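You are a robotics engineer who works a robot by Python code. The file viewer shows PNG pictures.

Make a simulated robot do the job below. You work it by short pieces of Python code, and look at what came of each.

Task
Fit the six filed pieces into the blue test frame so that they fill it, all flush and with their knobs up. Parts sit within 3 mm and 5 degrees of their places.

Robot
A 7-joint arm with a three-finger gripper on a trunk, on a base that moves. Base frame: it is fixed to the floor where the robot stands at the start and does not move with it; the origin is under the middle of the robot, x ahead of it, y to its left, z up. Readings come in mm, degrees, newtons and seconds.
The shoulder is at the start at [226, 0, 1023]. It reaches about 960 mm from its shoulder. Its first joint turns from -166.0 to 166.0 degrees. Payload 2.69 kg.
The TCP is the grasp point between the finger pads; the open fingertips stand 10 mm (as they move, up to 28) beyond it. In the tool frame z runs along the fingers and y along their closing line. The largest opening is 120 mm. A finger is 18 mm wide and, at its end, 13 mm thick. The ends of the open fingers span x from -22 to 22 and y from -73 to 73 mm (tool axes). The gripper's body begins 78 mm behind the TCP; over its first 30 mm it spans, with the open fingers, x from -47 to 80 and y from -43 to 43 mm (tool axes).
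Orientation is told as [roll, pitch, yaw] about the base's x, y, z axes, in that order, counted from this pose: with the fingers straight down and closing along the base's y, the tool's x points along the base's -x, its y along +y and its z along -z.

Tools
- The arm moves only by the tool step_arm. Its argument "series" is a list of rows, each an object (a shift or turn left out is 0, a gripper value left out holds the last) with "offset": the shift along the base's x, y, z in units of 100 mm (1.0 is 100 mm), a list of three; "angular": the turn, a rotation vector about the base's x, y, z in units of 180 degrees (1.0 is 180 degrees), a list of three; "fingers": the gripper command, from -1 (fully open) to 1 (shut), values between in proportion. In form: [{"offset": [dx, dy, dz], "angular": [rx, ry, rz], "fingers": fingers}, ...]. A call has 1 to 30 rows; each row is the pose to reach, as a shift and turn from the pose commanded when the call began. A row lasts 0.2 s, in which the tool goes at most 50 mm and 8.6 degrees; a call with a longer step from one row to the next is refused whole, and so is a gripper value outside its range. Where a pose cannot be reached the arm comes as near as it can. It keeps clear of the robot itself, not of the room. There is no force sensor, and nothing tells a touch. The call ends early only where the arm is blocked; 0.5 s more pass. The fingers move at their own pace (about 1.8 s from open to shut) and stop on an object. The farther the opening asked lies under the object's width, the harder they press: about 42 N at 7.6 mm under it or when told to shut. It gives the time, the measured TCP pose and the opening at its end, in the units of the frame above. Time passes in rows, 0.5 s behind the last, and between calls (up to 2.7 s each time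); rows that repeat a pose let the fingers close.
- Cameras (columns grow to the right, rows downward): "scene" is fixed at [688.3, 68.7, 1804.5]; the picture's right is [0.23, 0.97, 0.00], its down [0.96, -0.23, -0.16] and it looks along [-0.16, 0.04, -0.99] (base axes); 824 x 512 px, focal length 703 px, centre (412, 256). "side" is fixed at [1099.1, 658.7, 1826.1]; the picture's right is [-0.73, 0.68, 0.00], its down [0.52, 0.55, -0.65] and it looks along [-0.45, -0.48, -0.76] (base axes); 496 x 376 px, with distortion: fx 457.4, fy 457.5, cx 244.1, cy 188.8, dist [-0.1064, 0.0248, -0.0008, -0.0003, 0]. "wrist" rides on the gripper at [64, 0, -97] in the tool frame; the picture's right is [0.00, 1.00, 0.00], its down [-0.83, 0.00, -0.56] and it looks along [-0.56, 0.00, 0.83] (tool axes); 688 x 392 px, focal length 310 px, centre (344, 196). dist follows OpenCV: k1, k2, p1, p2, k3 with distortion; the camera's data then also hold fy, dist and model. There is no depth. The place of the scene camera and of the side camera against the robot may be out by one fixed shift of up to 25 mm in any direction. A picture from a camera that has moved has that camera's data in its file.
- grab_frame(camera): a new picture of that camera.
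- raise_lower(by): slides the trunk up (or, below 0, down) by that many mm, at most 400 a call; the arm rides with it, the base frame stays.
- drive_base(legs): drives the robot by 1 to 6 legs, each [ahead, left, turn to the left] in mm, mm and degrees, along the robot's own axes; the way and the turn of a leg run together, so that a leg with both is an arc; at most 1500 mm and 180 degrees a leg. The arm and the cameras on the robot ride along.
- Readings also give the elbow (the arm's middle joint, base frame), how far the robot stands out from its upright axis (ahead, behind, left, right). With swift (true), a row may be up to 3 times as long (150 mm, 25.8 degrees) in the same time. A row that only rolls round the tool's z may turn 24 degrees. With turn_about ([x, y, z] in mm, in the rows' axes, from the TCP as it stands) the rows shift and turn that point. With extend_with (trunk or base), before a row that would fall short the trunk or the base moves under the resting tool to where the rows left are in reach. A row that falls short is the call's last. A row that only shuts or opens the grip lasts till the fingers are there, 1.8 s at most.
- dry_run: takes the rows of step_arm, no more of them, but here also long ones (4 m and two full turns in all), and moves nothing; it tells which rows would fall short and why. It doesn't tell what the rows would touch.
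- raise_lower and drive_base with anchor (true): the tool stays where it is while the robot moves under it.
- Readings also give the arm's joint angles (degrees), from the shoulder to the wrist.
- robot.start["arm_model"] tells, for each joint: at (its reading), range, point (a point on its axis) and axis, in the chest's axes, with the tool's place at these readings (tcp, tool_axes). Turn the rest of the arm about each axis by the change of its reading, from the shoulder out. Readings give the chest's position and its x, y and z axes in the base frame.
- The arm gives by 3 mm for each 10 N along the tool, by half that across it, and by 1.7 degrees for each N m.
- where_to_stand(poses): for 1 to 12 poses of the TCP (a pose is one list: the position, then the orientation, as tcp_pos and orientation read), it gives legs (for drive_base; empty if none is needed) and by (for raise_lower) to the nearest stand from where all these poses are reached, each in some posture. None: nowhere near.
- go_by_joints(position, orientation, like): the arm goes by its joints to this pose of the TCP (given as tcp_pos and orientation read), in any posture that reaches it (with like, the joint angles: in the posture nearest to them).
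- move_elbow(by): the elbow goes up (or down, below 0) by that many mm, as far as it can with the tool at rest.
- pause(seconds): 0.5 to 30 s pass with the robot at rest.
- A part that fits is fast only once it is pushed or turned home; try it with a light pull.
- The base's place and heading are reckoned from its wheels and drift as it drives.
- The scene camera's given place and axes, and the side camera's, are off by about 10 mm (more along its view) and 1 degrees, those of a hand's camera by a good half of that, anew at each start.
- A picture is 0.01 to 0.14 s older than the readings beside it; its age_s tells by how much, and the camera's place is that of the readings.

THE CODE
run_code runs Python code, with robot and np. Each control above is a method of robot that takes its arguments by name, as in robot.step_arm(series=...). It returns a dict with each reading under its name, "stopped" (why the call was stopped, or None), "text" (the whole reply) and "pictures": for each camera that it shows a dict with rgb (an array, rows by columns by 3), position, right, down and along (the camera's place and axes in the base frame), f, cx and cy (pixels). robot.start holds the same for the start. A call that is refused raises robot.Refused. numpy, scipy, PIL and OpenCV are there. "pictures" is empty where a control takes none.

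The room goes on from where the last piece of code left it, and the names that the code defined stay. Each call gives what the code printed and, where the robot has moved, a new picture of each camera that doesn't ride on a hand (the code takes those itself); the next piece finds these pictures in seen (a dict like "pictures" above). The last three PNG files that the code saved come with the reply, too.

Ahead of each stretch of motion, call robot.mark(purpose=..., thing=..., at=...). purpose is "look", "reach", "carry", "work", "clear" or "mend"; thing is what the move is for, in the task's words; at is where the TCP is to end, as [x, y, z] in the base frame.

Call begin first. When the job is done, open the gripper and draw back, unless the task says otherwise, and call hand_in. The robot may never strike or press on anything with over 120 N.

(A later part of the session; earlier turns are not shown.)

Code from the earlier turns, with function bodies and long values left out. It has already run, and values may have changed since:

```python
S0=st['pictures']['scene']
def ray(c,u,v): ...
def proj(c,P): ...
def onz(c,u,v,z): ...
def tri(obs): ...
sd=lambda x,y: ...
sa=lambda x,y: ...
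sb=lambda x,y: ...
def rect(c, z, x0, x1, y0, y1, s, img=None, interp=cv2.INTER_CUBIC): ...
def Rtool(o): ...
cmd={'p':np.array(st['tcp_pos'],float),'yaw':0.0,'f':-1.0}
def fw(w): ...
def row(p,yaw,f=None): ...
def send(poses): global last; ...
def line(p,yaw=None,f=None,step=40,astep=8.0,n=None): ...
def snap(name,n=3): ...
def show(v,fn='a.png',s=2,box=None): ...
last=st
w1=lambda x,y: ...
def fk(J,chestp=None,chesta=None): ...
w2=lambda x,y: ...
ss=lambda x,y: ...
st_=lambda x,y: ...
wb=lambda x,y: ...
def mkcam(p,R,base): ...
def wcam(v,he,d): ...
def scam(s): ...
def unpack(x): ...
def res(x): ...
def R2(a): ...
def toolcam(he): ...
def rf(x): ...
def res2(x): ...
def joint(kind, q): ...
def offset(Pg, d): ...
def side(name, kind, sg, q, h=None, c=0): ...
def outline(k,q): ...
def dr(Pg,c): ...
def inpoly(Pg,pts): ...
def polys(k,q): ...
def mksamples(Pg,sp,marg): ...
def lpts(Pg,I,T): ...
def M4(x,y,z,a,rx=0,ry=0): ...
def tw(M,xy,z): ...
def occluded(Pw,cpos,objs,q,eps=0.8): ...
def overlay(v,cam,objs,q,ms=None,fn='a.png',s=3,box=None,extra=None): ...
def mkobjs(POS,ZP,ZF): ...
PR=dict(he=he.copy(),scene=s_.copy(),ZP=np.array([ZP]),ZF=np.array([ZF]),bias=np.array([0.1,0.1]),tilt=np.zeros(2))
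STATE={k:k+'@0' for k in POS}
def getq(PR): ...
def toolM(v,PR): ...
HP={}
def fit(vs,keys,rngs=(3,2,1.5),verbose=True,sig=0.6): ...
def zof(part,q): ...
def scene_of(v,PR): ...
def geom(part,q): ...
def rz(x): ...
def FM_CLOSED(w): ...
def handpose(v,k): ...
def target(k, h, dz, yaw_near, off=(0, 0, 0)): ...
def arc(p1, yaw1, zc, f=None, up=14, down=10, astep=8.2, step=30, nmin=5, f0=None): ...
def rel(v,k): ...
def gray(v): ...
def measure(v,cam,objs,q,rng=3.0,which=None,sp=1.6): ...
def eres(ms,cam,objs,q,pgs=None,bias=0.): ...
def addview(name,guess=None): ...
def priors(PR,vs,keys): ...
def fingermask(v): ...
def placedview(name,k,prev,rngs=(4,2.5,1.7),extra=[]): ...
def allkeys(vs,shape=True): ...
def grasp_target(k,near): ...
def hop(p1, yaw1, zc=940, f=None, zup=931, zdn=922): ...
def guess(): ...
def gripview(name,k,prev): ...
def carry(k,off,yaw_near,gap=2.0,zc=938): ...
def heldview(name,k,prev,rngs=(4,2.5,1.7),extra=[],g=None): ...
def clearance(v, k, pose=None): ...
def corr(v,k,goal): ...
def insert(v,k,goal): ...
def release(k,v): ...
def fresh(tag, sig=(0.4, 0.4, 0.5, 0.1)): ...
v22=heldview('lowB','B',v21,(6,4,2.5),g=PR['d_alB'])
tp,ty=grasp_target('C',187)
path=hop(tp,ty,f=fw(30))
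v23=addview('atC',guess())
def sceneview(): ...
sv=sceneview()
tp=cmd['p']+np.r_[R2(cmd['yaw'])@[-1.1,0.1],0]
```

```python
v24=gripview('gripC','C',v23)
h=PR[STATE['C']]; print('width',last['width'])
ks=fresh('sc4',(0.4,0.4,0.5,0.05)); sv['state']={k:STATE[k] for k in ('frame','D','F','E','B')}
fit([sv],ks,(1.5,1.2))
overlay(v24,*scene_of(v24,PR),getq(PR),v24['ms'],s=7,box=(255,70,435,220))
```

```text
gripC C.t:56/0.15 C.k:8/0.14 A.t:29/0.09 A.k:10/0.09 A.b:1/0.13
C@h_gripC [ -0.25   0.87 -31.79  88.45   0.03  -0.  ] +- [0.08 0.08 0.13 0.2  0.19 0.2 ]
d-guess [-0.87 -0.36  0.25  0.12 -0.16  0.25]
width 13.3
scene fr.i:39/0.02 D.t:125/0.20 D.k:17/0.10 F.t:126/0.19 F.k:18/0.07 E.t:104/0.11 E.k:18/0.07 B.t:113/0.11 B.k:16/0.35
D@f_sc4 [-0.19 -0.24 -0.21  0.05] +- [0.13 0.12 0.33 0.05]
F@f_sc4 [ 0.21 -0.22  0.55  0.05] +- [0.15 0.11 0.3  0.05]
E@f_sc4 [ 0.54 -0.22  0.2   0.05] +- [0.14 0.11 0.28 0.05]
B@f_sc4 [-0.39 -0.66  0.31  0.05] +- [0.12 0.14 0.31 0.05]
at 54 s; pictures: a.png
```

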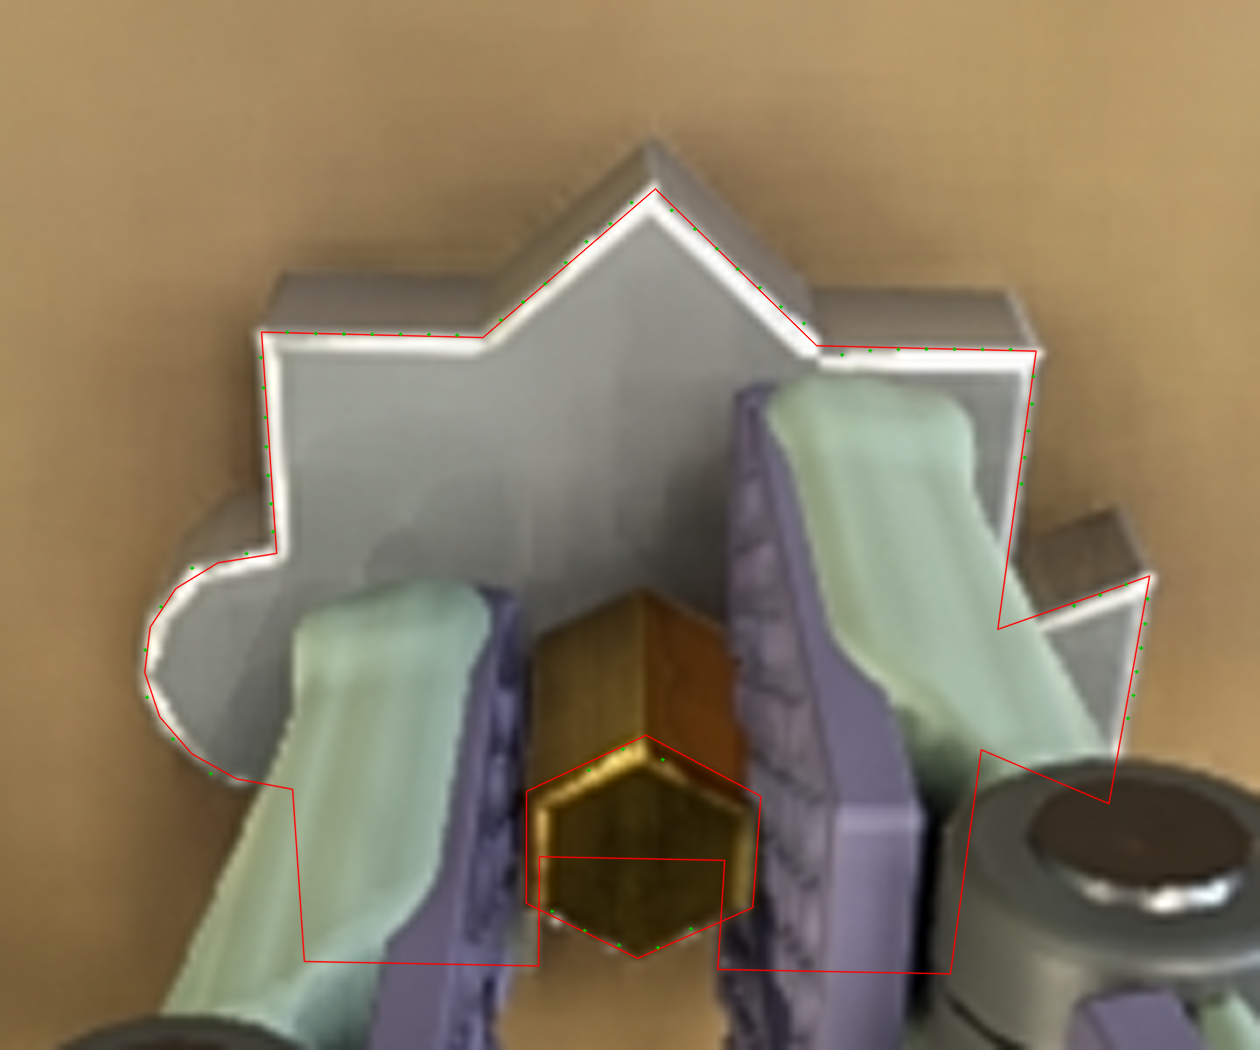

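```python
from scipy.optimize import minimize
def best(k):
    vv=dict(state=dict(STATE)); bs=None
    for x in np.arange(-0.6,0.61,0.1):
        for y in np.arange(-0.8,0.61,0.1):
            for a in (-0.4,0,0.4):
                c=clearance(vv,k,(x,y,a)); m=min(c.values())
                if bs is None or m>bs[0]: bs=(m,np.array([x,y,a]),c)
    return bs
bC=best('C'); print(bC)
off=bC[1]+[0.45,-0.15,0]
tp,ty,path=carry('C',off,272,zc=953)
print(tp,ty,len(path),robot.dry_run(series=[row(*a) for a in path])['text'])
robot.mark(purpose='carry',thing='filed piece with three tabs',at=[float(tp[0]),float(tp[1]),float(tp[2]-13)])
r=send(path)
```

```text
(0.64, array([-0.1, -0.3,  0.4]), {'frame': 0.7, 'D': 1.14, 'F': 0.64, 'E': 1.51, 'B': 0.75})
[672.1  251.78 921.02] 274.1282212418369 17 every row is in reach
cmd [672.1  251.78 921.02] 274.13 | meas [672.0, 252.6, 920.6] [0.0, 0.1, -85.9] w 13.3 stopped None t 57.7 J [-80.2, 106.9, 85.2, 97.4, 72.6, 92.4, -112.3]
at 58 s; pictures: scene, side
```

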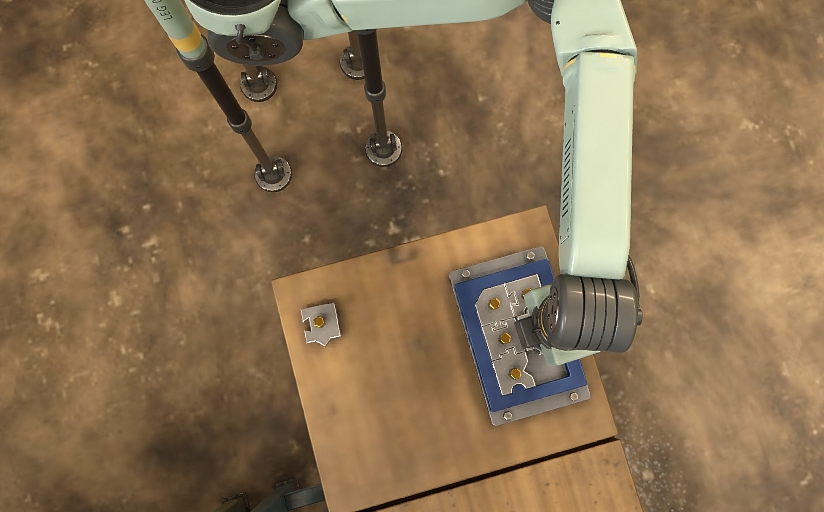

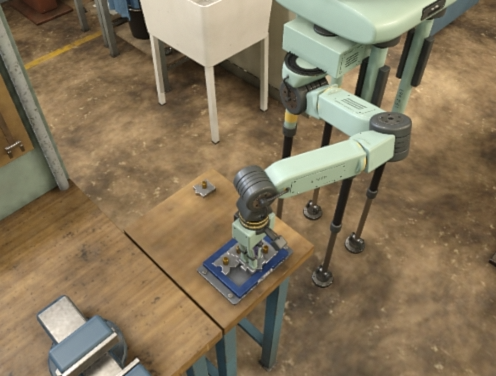

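```python
ks=fresh('hovC',(0.15,0.15,0.3,0.1))
v25=heldview('hovC','C',v24,(6,4,2.5)); fit([v25],ks+['d_hovC',STATE['C']],(2,1.7)); print(rel(v25,'C'),clearance(v25,'C'))
overlay(v25,*scene_of(v25,PR),getq(PR),v25['ms'],s=4,box=(140,40,560,330))
```

```text
hovC D.t:48/0.21 D.k:9/0.11 F.k:18/0.08 E.t:16/0.18 B.t:81/0.16 B.k:18/0.13 C.t:56/0.24 C.k:8/0.22 A.b:3/0.03 fr.i:50/0.31 fr.f:28/0.07
d_hovC [-0.05  1.7  -0.16  0.08  0.01 -0.03] +- [0.14 0.09 0.08 0.09 0.09 0.06]
C@h_hovC [ -0.42   0.6  -31.85  87.21  -0.08  -0.07] +- [0.09 0.09 0.14 0.22 0.26 0.28]
rel [ 0.25  0.23 13.29 -0.88  0.01  0.09] d-guess [ 0.16  0.48 -0.16  0.08  0.01 -0.03]
hovC D.t:48/0.13 D.k:8/0.10 F.k:18/0.08 E.t:16/0.10 B.t:74/0.09 B.k:18/0.08 C.t:56/0.24 C.k:8/0.22 A.b:3/0.08 fr.i:50/0.16 fr.f:27/0.06
D@f_hovC [-0.13 -0.25 -0.04  0.04] +- [0.11 0.12 0.22 0.09]
F@f_hovC [ 0.21 -0.22  0.55  0.05] +- [0.13 0.14 0.3  0.1 ]
E@f_hovC [ 0.48 -0.22  0.27  0.03] +- [0.12 0.12 0.27 0.09]
B@f_hovC [-0.41 -0.57  0.46  0.05] +- [0.11 0.1  0.16 0.1 ]
d_hovC [-0.07  1.75 -0.16  0.09  0.   -0.03] +- [0.16 0.1  0.13 0.1  0.1  0.08]
C@h_hovC [ -0.42   0.61 -31.85  87.21  -0.08  -0.08] +- [0.09 0.09 0.14 0.21 0.26 0.28]
[ 0.24  0.29 13.29 -0.88  0.01  0.08] {'frame': 0.0, 'D': 1.85, 'F': 0.67, 'E': 1.63, 'B': -0.13}
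at 58 s; pictures: a.png
```

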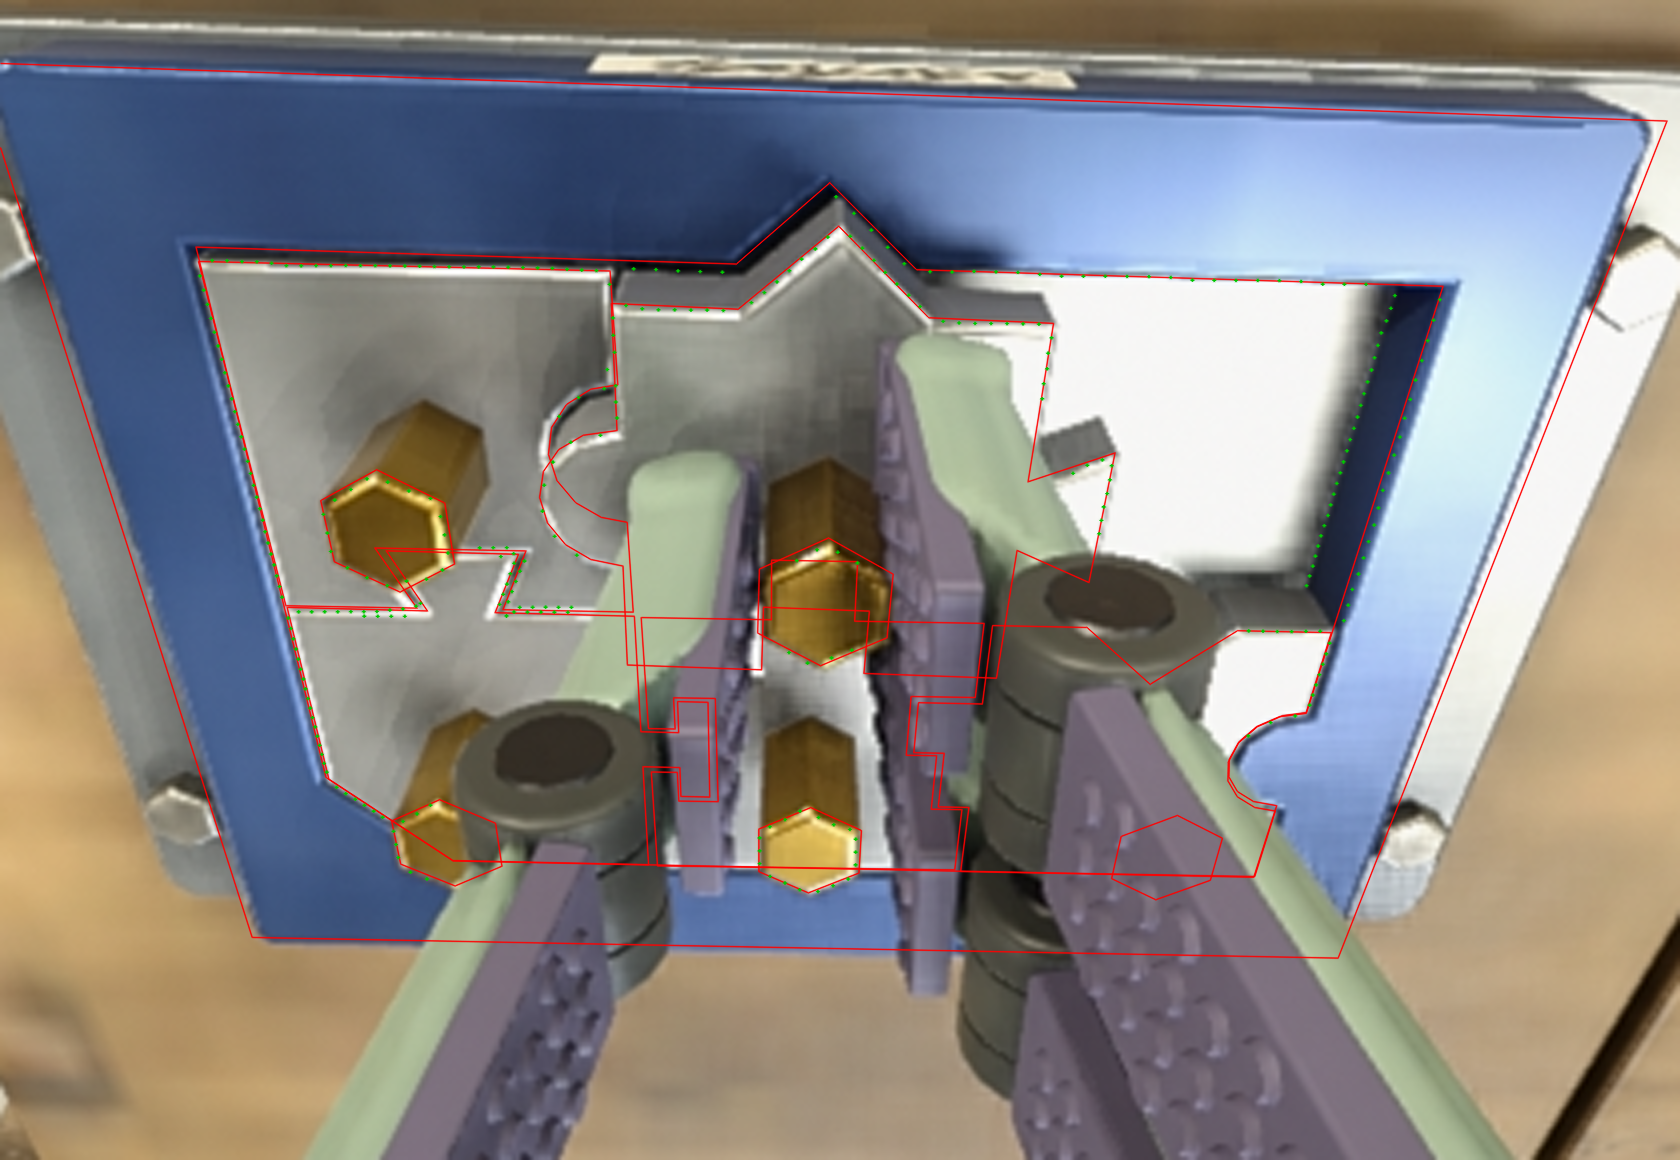

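```python
tp,ty=corr(v25,'C',(0.18,0.12,12.1,0.25)); print(tp-cmd['p'],ty-cmd['yaw'])
robot.mark(purpose='carry',thing='filed piece with three tabs',at=[float(tp[0]),float(tp[1]),float(tp[2]-12.3)])
r=send([(tp+[0,0,0.6],ty,None),(tp+[0,0,0.15],ty,None),(tp,ty,None)])
```

```text
[-0.02 -0.18 -1.19] 1.1275764530039396
cmd [672.08 251.6  919.84] 275.26 | meas [670.6, 252.2, 920.0] [0.0, 0.0, -84.7] w 13.3 stopped None t 58.4 J [-80.1, 106.3, 84.8, 97.5, 73.1, 92.8, -113.8]
at 58 s; pictures: scene, side
```

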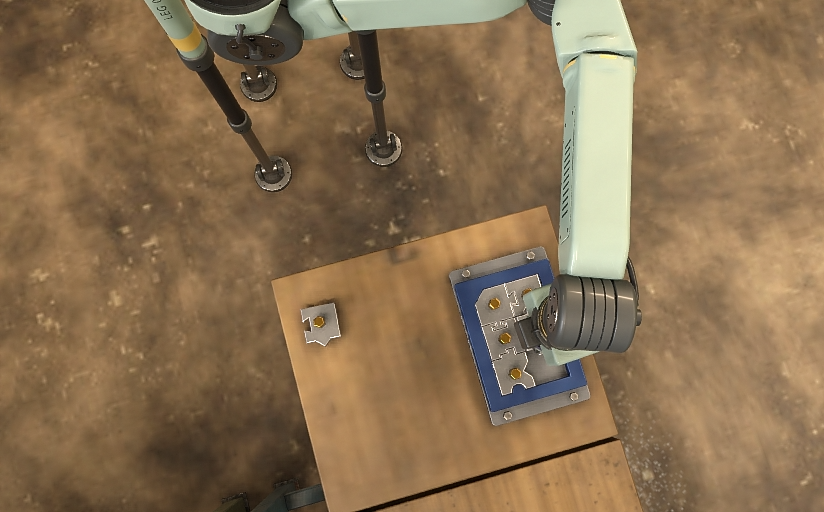

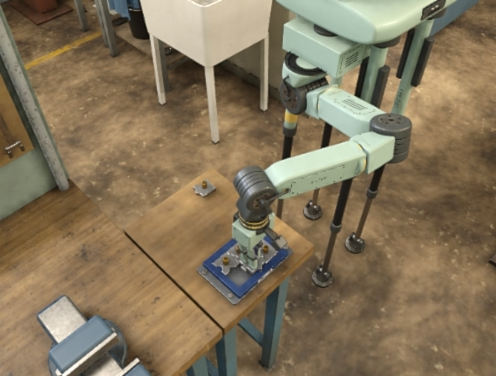

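```python
v26=heldview('alC','C',v25,(4,2.5,1.7),g=PR['d_hovC']); print(clearance(v26,'C'))
overlay(v26,*scene_of(v26,PR),getq(PR),v26['ms'],s=7,box=(240,70,460,270))
```

```text
alC D.t:48/0.16 D.k:10/0.18 F.t:1/0.02 F.k:17/0.05 E.t:15/0.08 B.t:80/0.08 B.k:18/0.12 C.t:56/0.20 C.k:8/0.22 A.b:1/0.07 fr.i:44/0.14 fr.f:27/0.07
d_alC [-0.08  1.48 -0.09  0.02 -0.04  0.04] +- [0.14 0.08 0.08 0.1  0.1  0.06]
C@h_alC [ -0.4    0.55 -31.89  87.14  -0.17  -0.14] +- [0.09 0.08 0.14 0.2  0.26 0.28]
rel [ 0.16 -0.21 12.13  0.25 -0.13  0.12] d-guess [ 0.15  0.27 -0.09  0.02 -0.04  0.04]
{'frame': 0.78, 'D': 1.36, 'F': 0.46, 'E': 1.33, 'B': 0.81}
at 58 s; pictures: a.png
```

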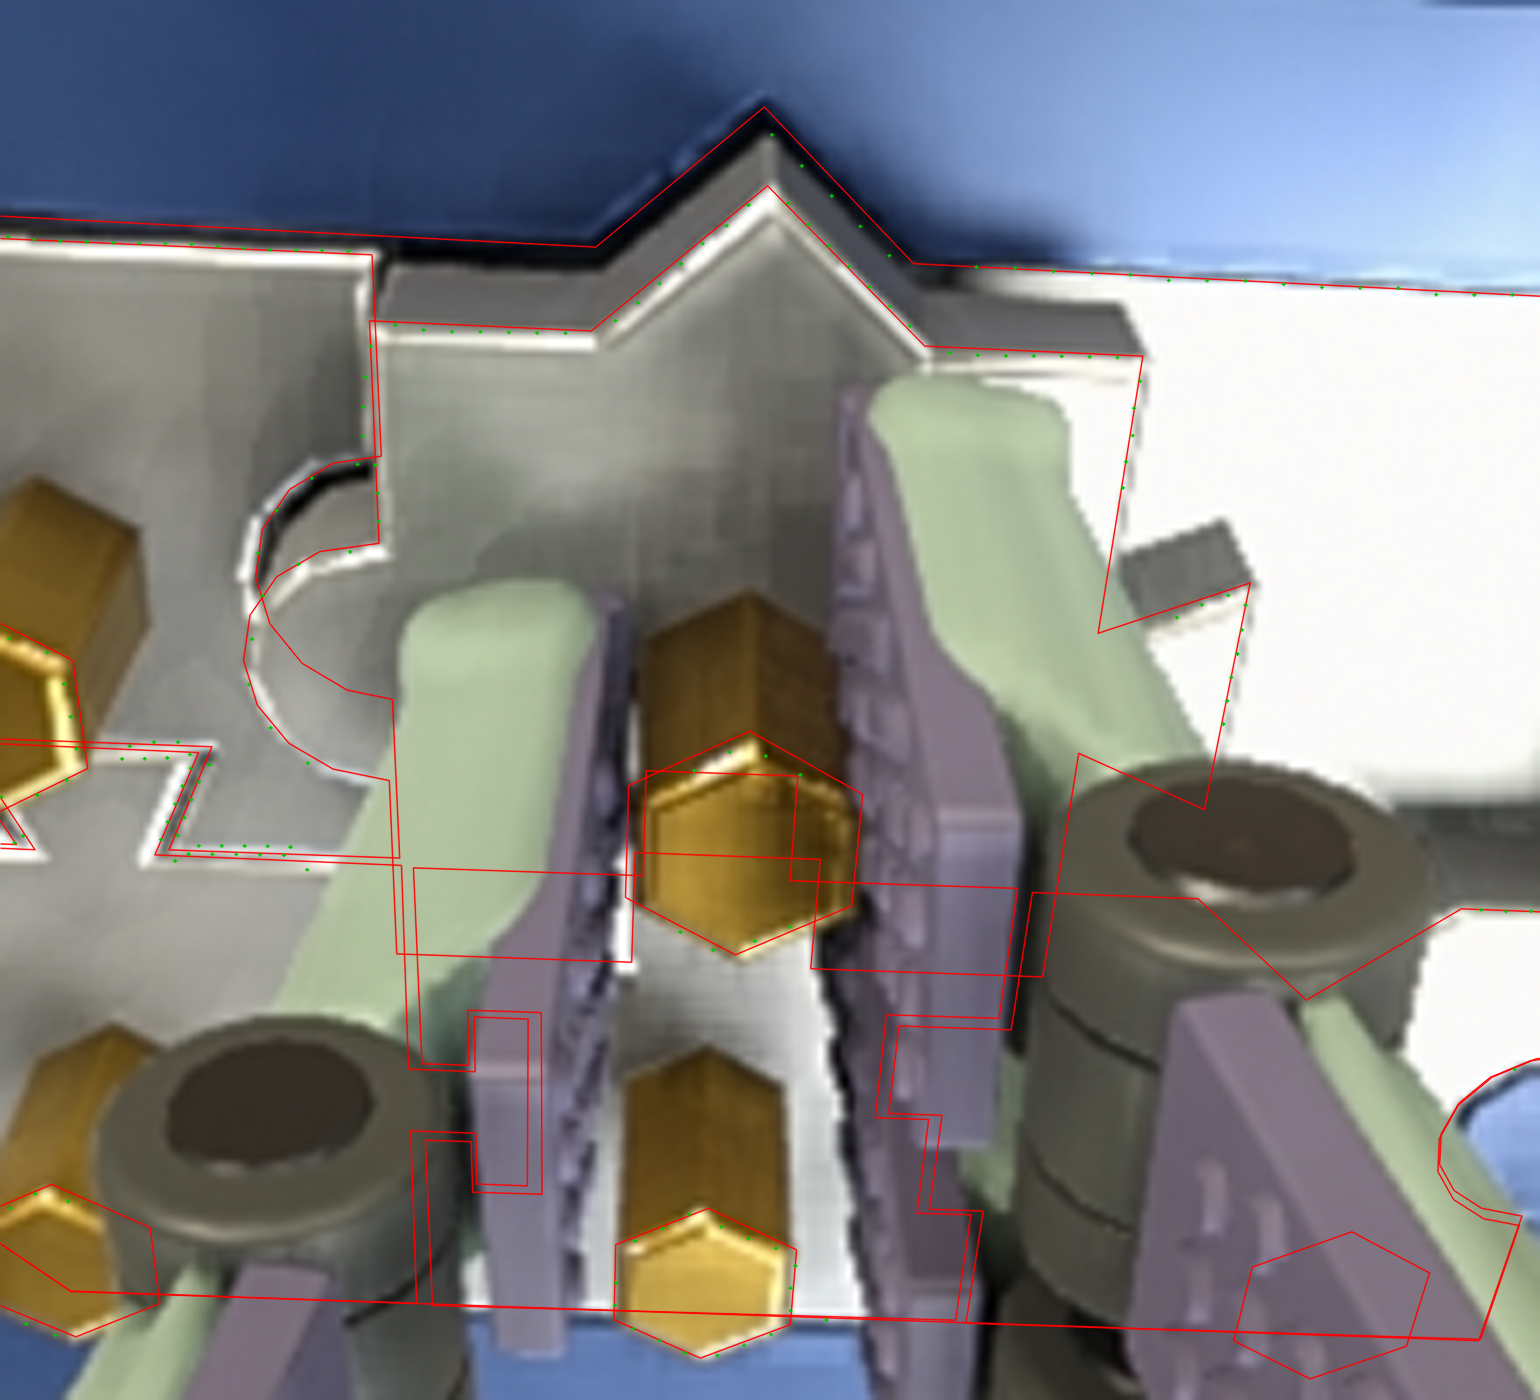

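```python
p0=cmd['p'].copy(); H=rel(v26,'C')[2]+0.4; ty=cmd['yaw']
path=[(p0+[0.25*min(1,dz/7),0.35*min(1,dz/7),-dz],ty,None) for dz in (0.5,1.5,3.5,H-4.5,H-1.3,H)]
robot.mark(purpose='carry',thing='filed piece with three tabs',at=[float(x) for x in path[-1][0]])
r=send(path)
```

```text
cmd [672.33 251.95 907.31] 275.26 | meas [670.2, 250.8, 908.1] [0.1, 0.0, -84.7] w 13.3 stopped None t 60.0 J [-80.3, 105.5, 85.8, 98.3, 74.0, 91.8, -114.1]
at 60 s; pictures: scene, side
```

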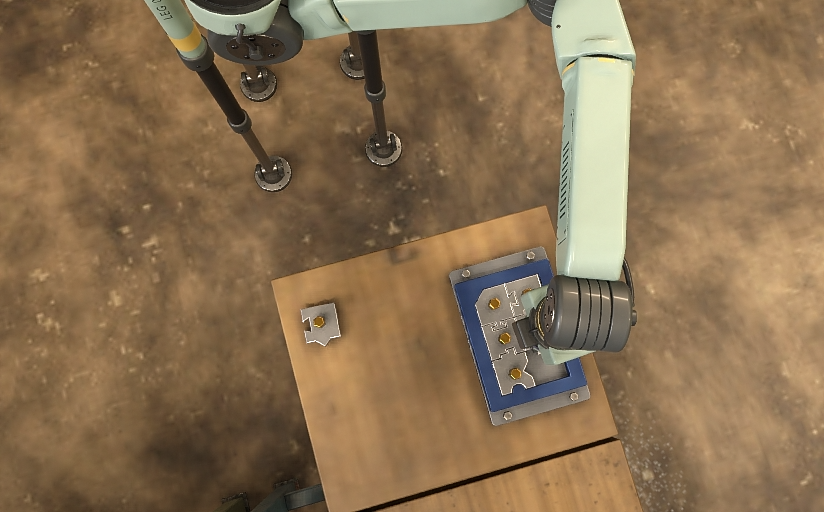

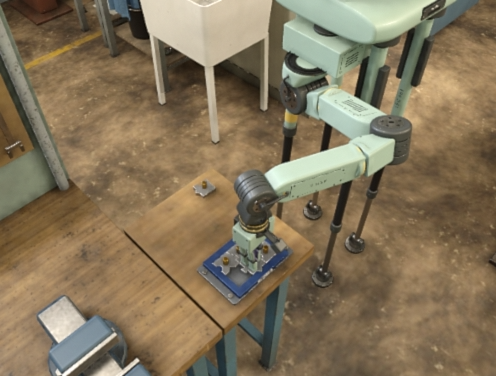

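```python
ks=fresh('lowC',(0.3,0.3,0.3,0.1))
v27=heldview('lowC','C',v26,(6,4,2.5),g=PR['d_alC']); fit([v27],ks+['d_lowC',STATE['C']],(2,1.7)); print(rel(v27,'C'),clearance(v27,'C'))
overlay(v27,*scene_of(v27,PR),getq(PR),v27['ms'],s=4,box=(140,40,560,330))
show(v27,'b.png',4,(140,40,560,330))
```

```text
lowC D.t:42/0.15 D.k:10/0.18 F.t:6/0.09 F.k:18/0.14 E.t:18/0.11 B.t:87/0.11 B.k:18/0.09 C.t:56/0.21 C.k:9/0.31 fr.i:54/0.51 fr.f:27/0.06
d_lowC [-1.1   1.06  0.17  0.04 -0.03  0.04] +- [0.1  0.07 0.07 0.09 0.08 0.06]
C@h_lowC [ -0.33   0.7  -31.94  87.22  -0.2   -0.19] +- [0.09 0.09 0.14 0.22 0.26 0.28]
rel [-0.47 -0.31 -0.19  0.33 -0.16  0.16] d-guess [-0.87 -0.16  0.17  0.04 -0.03  0.04]
lowC D.t:42/0.11 D.k:10/0.21 F.t:6/0.05 F.k:18/0.10 E.t:18/0.08 B.t:83/0.11 B.k:18/0.09 C.t:56/0.21 C.k:9/0.25 fr.i:49/0.20 fr.f:26/0.06
D@f_lowC [-0.09 -0.17  0.14  0.03] +- [0.18 0.19 0.22 0.1 ]
F@f_lowC [ 0.1  -0.21  0.55  0.05] +- [0.21 0.2  0.29 0.1 ]
E@f_lowC [ 0.44 -0.22  0.29  0.05] +- [0.15 0.18 0.28 0.1 ]
B@f_lowC [-0.38 -0.46  0.53  0.06] +- [0.17 0.15 0.16 0.1 ]
d_lowC [-1.14  1.12  0.14  0.02 -0.07  0.01] +- [0.17 0.13 0.16 0.11 0.1  0.09]
C@h_lowC [ -0.33   0.69 -31.95  87.2   -0.2   -0.21] +- [0.09 0.09 0.14 0.22 0.26 0.28]
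[-0.49 -0.25 -0.23  0.28 -0.2   0.13] {'frame': 0.44, 'D': 0.76, 'F': 0.52, 'E': 1.77, 'B': 0.57}
at 60 s; pictures: a.png, b.png
```

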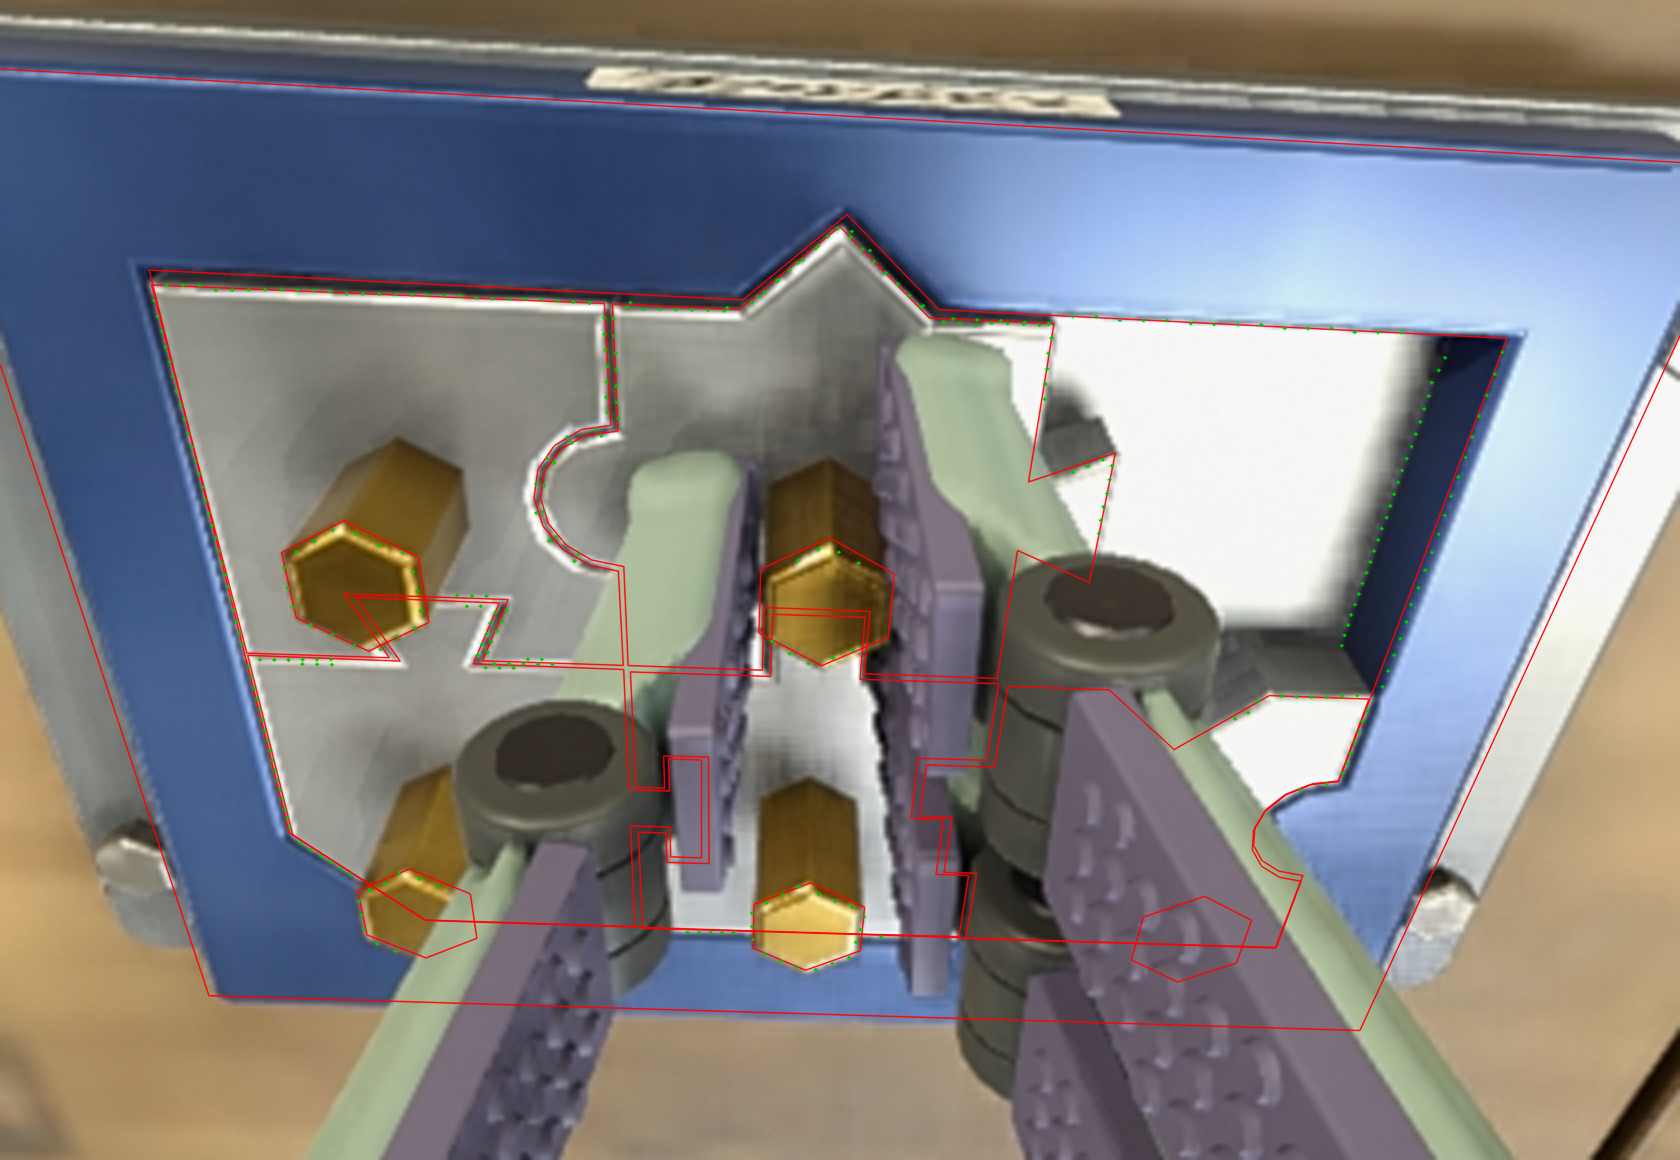

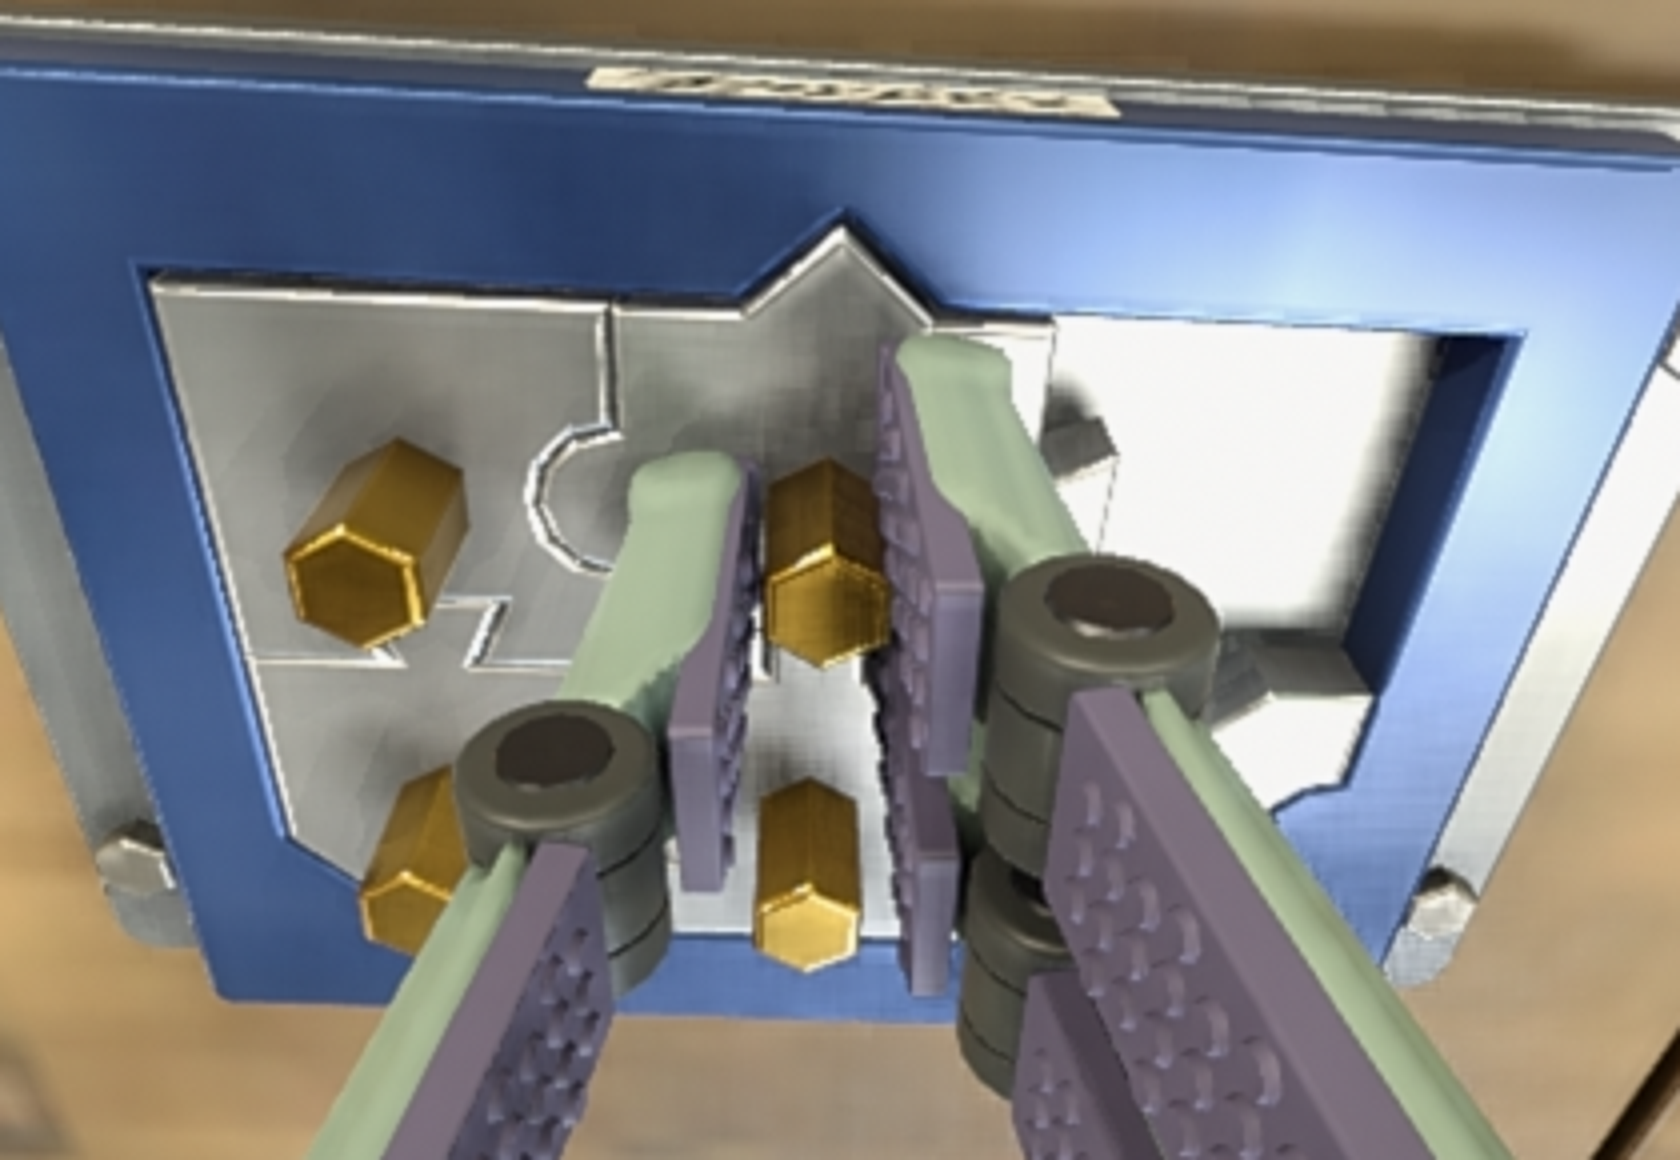

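```python
release('C',v27); print(best('A'))
robot.mark(purpose='clear',thing='filed piece with three tabs',at=[float(x) for x in cmd['p']])
r=send([(cmd['p'],cmd['yaw'],fw(25))])
tp,ty=grasp_target('A',178); tp[:2]+=[0.8,0.3]; print(tp,ty)
path=hop(tp,ty,f=fw(30))
print(len(path),robot.dry_run(series=[row(*a) for a in path])['text'])
robot.mark(purpose='reach',thing='last filed piece',at=[float(x) for x in tp])
r=send(path)
```

```text
(0.56, array([-0. , -0.1,  0. ]), {'frame': 0.69, 'F': 1.12, 'E': 0.62, 'C': 0.56})
cmd [672.33 251.95 907.31] 275.26 | meas [670.6, 250.7, 908.6] [0.2, 0.0, -84.7] w 24.6 stopped None t 60.8 J [-80.3, 105.5, 85.7, 98.2, 74.1, 91.7, -114.1]
[597.29 -19.56 899.08] 178.1209888214857
19 every row is in reach
cmd [597.29 -19.56 899.08] 178.12 | meas [595.9, -20.2, 899.7] [0.1, 0.1, 178.1] w 30.4 stopped None t 65.0 J [-62.3, 101.6, 76.7, 126.4, 72.8, 93.4, -64.2]
at 65 s; pictures: scene, side
```

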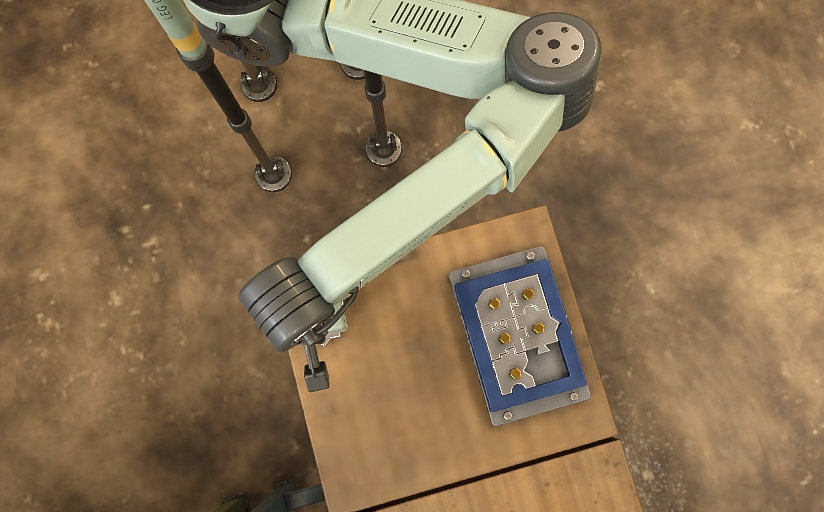

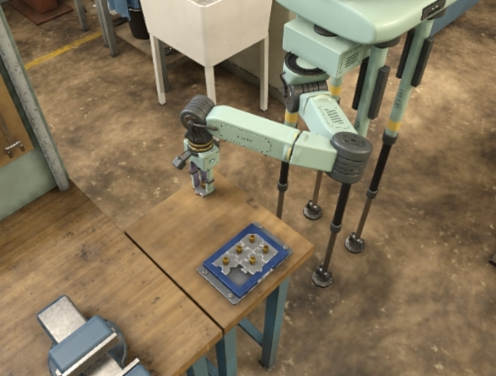

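```python
v28=addview('atA',guess()); fit([v28],['d_atA'],(6,4,2.5,1.7)); print(handpose(v28,'A'), PR['d_atA']-guess())
overlay(v28,*scene_of(v28,PR),getq(PR),v28['ms'],s=2)
ks=fresh('sc5',(0.3,0.3,0.4,0.05)); sv=sceneview(); sv['state'].pop('A'); fit([sv],ks,(1.5,1.2)); show(sv,'b.png',6,(440,235,605,435)); print(best('A'))
```

```text
atA A.t:38/0.09 A.k:18/0.10
d_atA [ 0.43 -0.49  0.57 -0.11 -0.11 -0.03] +- [0.15 0.1  0.33 0.14 0.14 0.13]
[  0.06   0.27 -32.17 -89.97   0.     0.  ] [-0.81 -0.57  0.57 -0.11 -0.11 -0.03]
scene D.t:125/0.20 D.k:18/0.14 F.t:124/0.27 F.k:18/0.08 E.t:104/0.12 E.k:18/0.07 B.t:112/0.14 B.k:17/0.19 C.t:116/0.12 C.k:18/0.11 fr.i:19/0.02
D@f_sc5 [-0.21 -0.26  0.02  0.05] +- [0.12 0.12 0.29 0.05]
F@f_sc5 [ 0.22 -0.36  0.52  0.05] +- [0.15 0.12 0.3  0.05]
E@f_sc5 [ 0.54 -0.23  0.27  0.05] +- [0.13 0.1  0.25 0.05]
B@f_sc5 [-0.45 -0.66  0.41  0.05] +- [0.12 0.14 0.3  0.05]
C@f_sc5 [-0.44 -0.61  0.2   0.05] +- [0.11 0.13 0.26 0.05]
(0.5, array([-0. , -0.3,  0.4]), {'frame': 0.54, 'F': 1.04, 'E': 0.53, 'C': 0.5})
at 65 s; pictures: a.png, b.png
```

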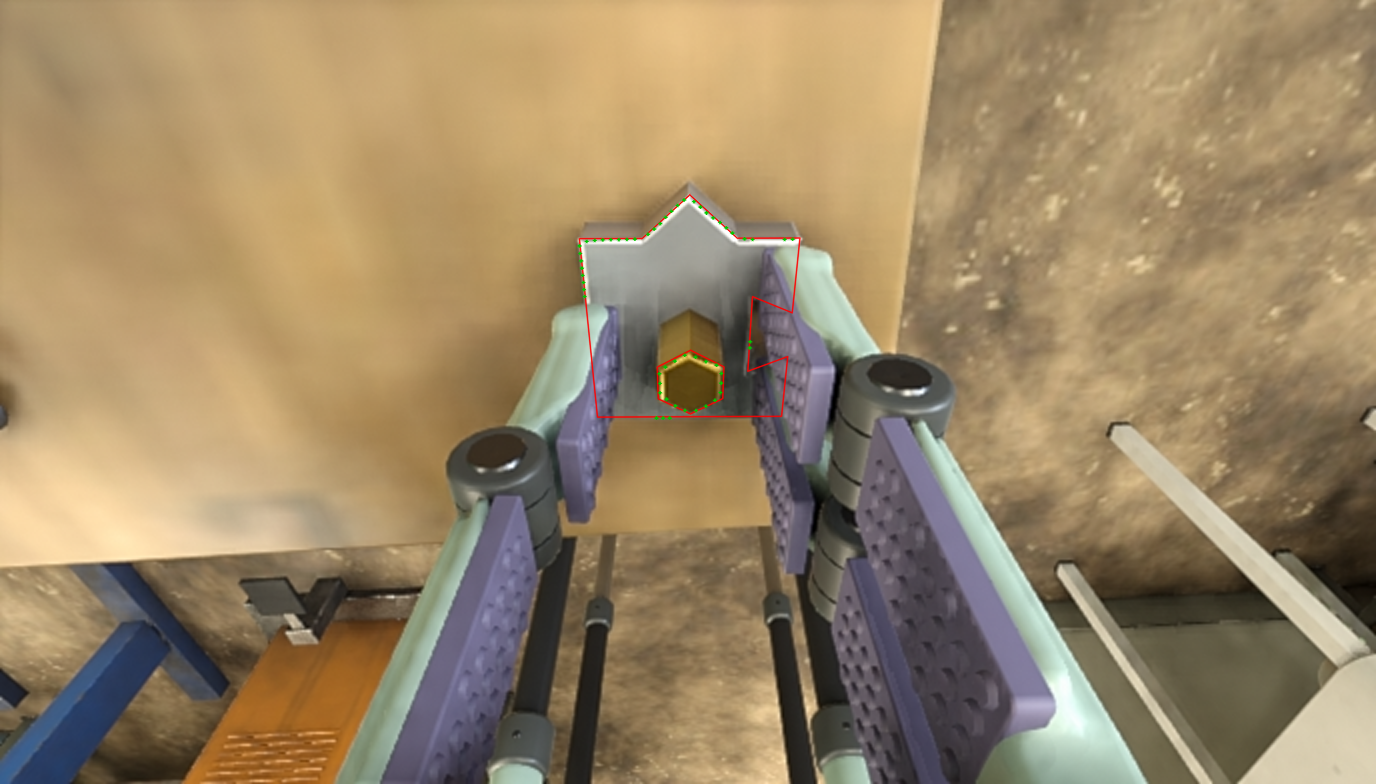

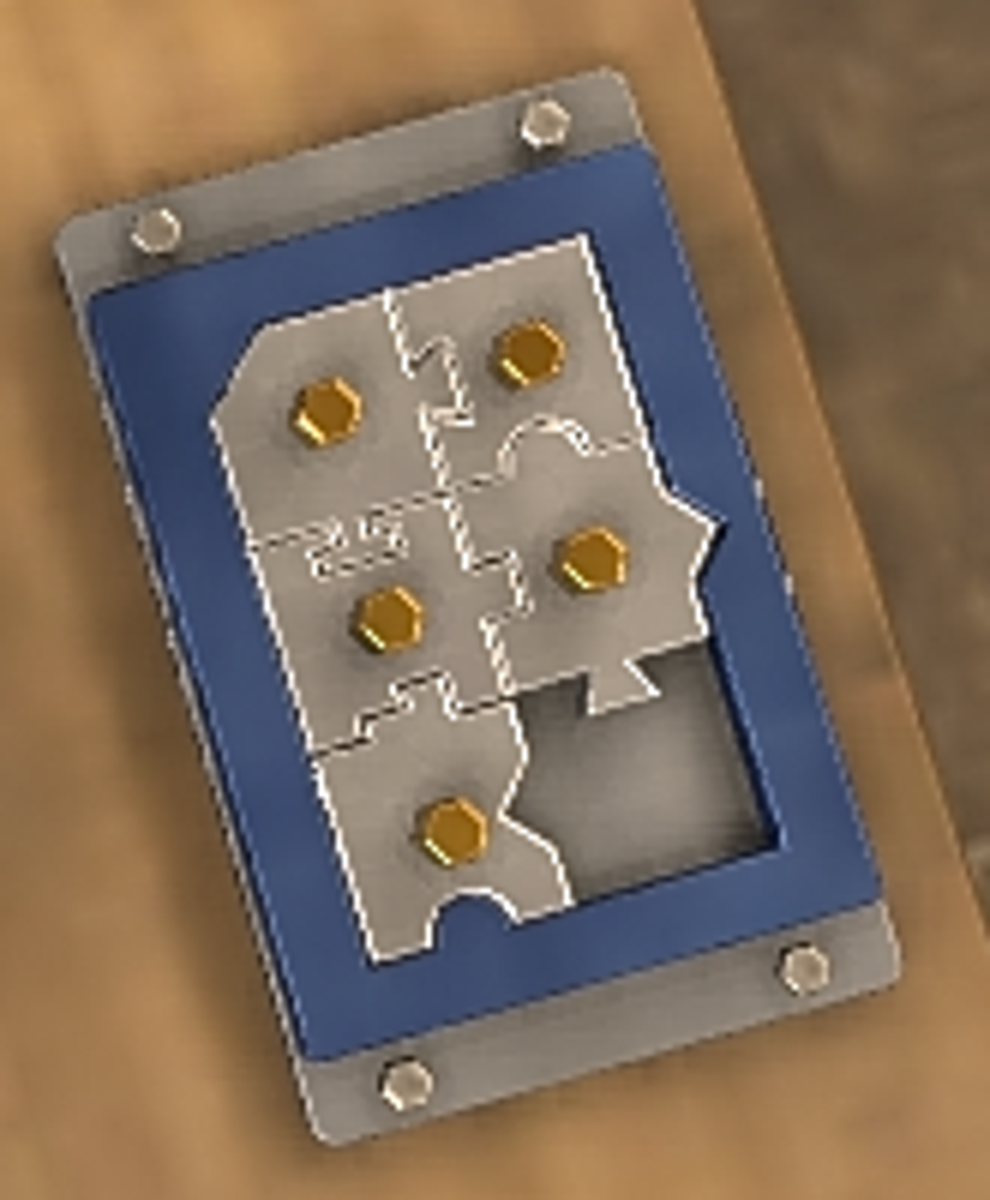

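```python
r=send([(cmd['p'],cmd['yaw'],1.0)])
```

```text
cmd [597.29 -19.56 899.08] 178.12 | meas [597.1, -19.4, 898.5] [0.0, 0.1, 178.1] w 13.4 stopped None t 66.2 J [-62.2, 101.6, 76.8, 126.5, 72.9, 93.4, -64.2]
at 66 s; pictures: scene, side
```

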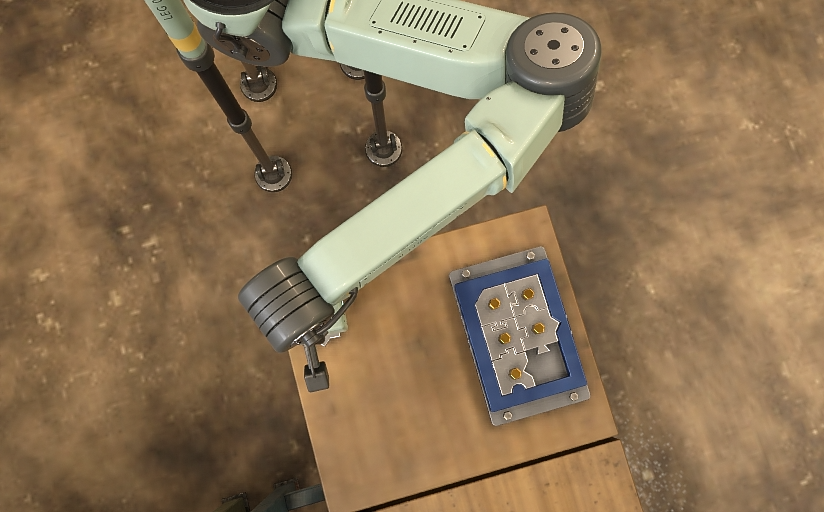

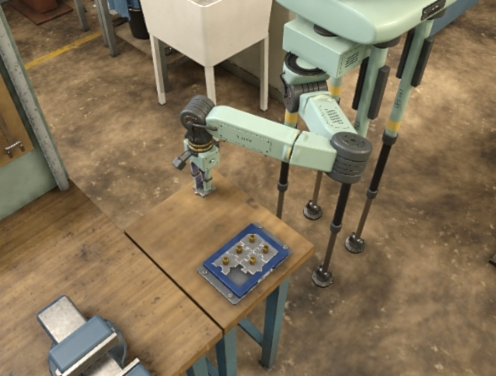

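```python
v29=addview('gripA',PR['d_atA']); hn='A@h_gripA'; PR[hn]=handpose(v28,'A'); PR[hn][1:3]=[0.9,-31.6]; STATE['A']=hn; v29['state']=dict(STATE)
HP[hn]=(PR[hn].copy(),np.array([2,2,0.3,3,0.2,0.2])); fit([v29],[hn],(4,2.5,1.7)); h=PR[hn]; print('width',last['width'])
assert 11.5<last['width']<14.5 and abs(h[0])<2 and abs(h[3]+90)<3
tp,ty=target('A',h,13.3,92,np.array([0.35,-0.35,0.3])); tp[:2]-=R2(ty)@PR['ax']; tp[2]+=0.2
path=arc(np.r_[tp[:2],944],ty,953,down=0.0)+[(tp+[0,0,dz],ty,None) for dz in (12,5,1.8,0.5,0)]
for a in path: print(a)
print(robot.dry_run(series=[row(*a) for a in path])['text'])
robot.mark(purpose='carry',thing='last filed piece',at=[float(tp[0]),float(tp[1]),float(tp[2]-13)])
r=send(path)
```

```text
gripA A.t:42/0.12 A.k:8/0.13
A@h_gripA [  0.21   1.11 -31.59 -90.02   0.01   0.  ] +- [0.11 0.1  0.23 0.27 0.19 0.2 ]
width 13.4
(array([597.29, -19.56, 913.08]), np.float64(178.1209888214857), None)
(array([602.48,  -7.85, 941.03]), np.float64(174.48613267479834), None)
(array([612.29,  14.27, 953.  ]), np.float64(167.6202932866111), None)
(array([623.84,  40.28, 953.  ]), np.float64(159.54283518286138), None)
(array([635.38,  66.3 , 953.  ]), np.float64(151.4653770791117), None)
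(array([646.92,  92.32, 953.  ]), np.float64(143.387918975362), None)
(array([658.47, 118.34, 953.  ]), np.float64(135.3104608716123), None)
(array([670.01, 144.36, 953.  ]), np.float64(127.23300276786262), None)
(array([681.55, 170.37, 953.  ]), np.float64(119.15554466411291), None)
(array([693.1 , 196.39, 953.  ]), np.float64(111.07808656036322), None)
(array([704.64, 222.41, 953.  ]), np.float64(103.00062845661351), None)
(array([714.45, 244.52, 950.75]), np.float64(96.13478906842627), None)
(array([719.65, 256.23, 944.  ]), np.float64(92.49993292173892), None)
(array([719.65, 256.23, 932.82]), np.float64(92.49993292173892), None)
(array([719.65, 256.23, 925.82]), np.float64(92.49993292173892), None)
(array([719.65, 256.23, 922.62]), np.float64(92.49993292173892), None)
(array([719.65, 256.23, 921.32]), np.float64(92.49993292173892), None)
(array([719.65, 256.23, 920.82]), np.float64(92.49993292173892), None)
every row is in reach
cmd [719.65 256.23 920.82] 92.5 | meas [718.3, 255.5, 920.1] [0.2, -0.2, 92.4] w 12.8 stopped None t 70.0 J [-71.7, 100.1, 80.9, 87.0, 80.5, 99.6, 70.7]
at 70 s; pictures: scene, side
```

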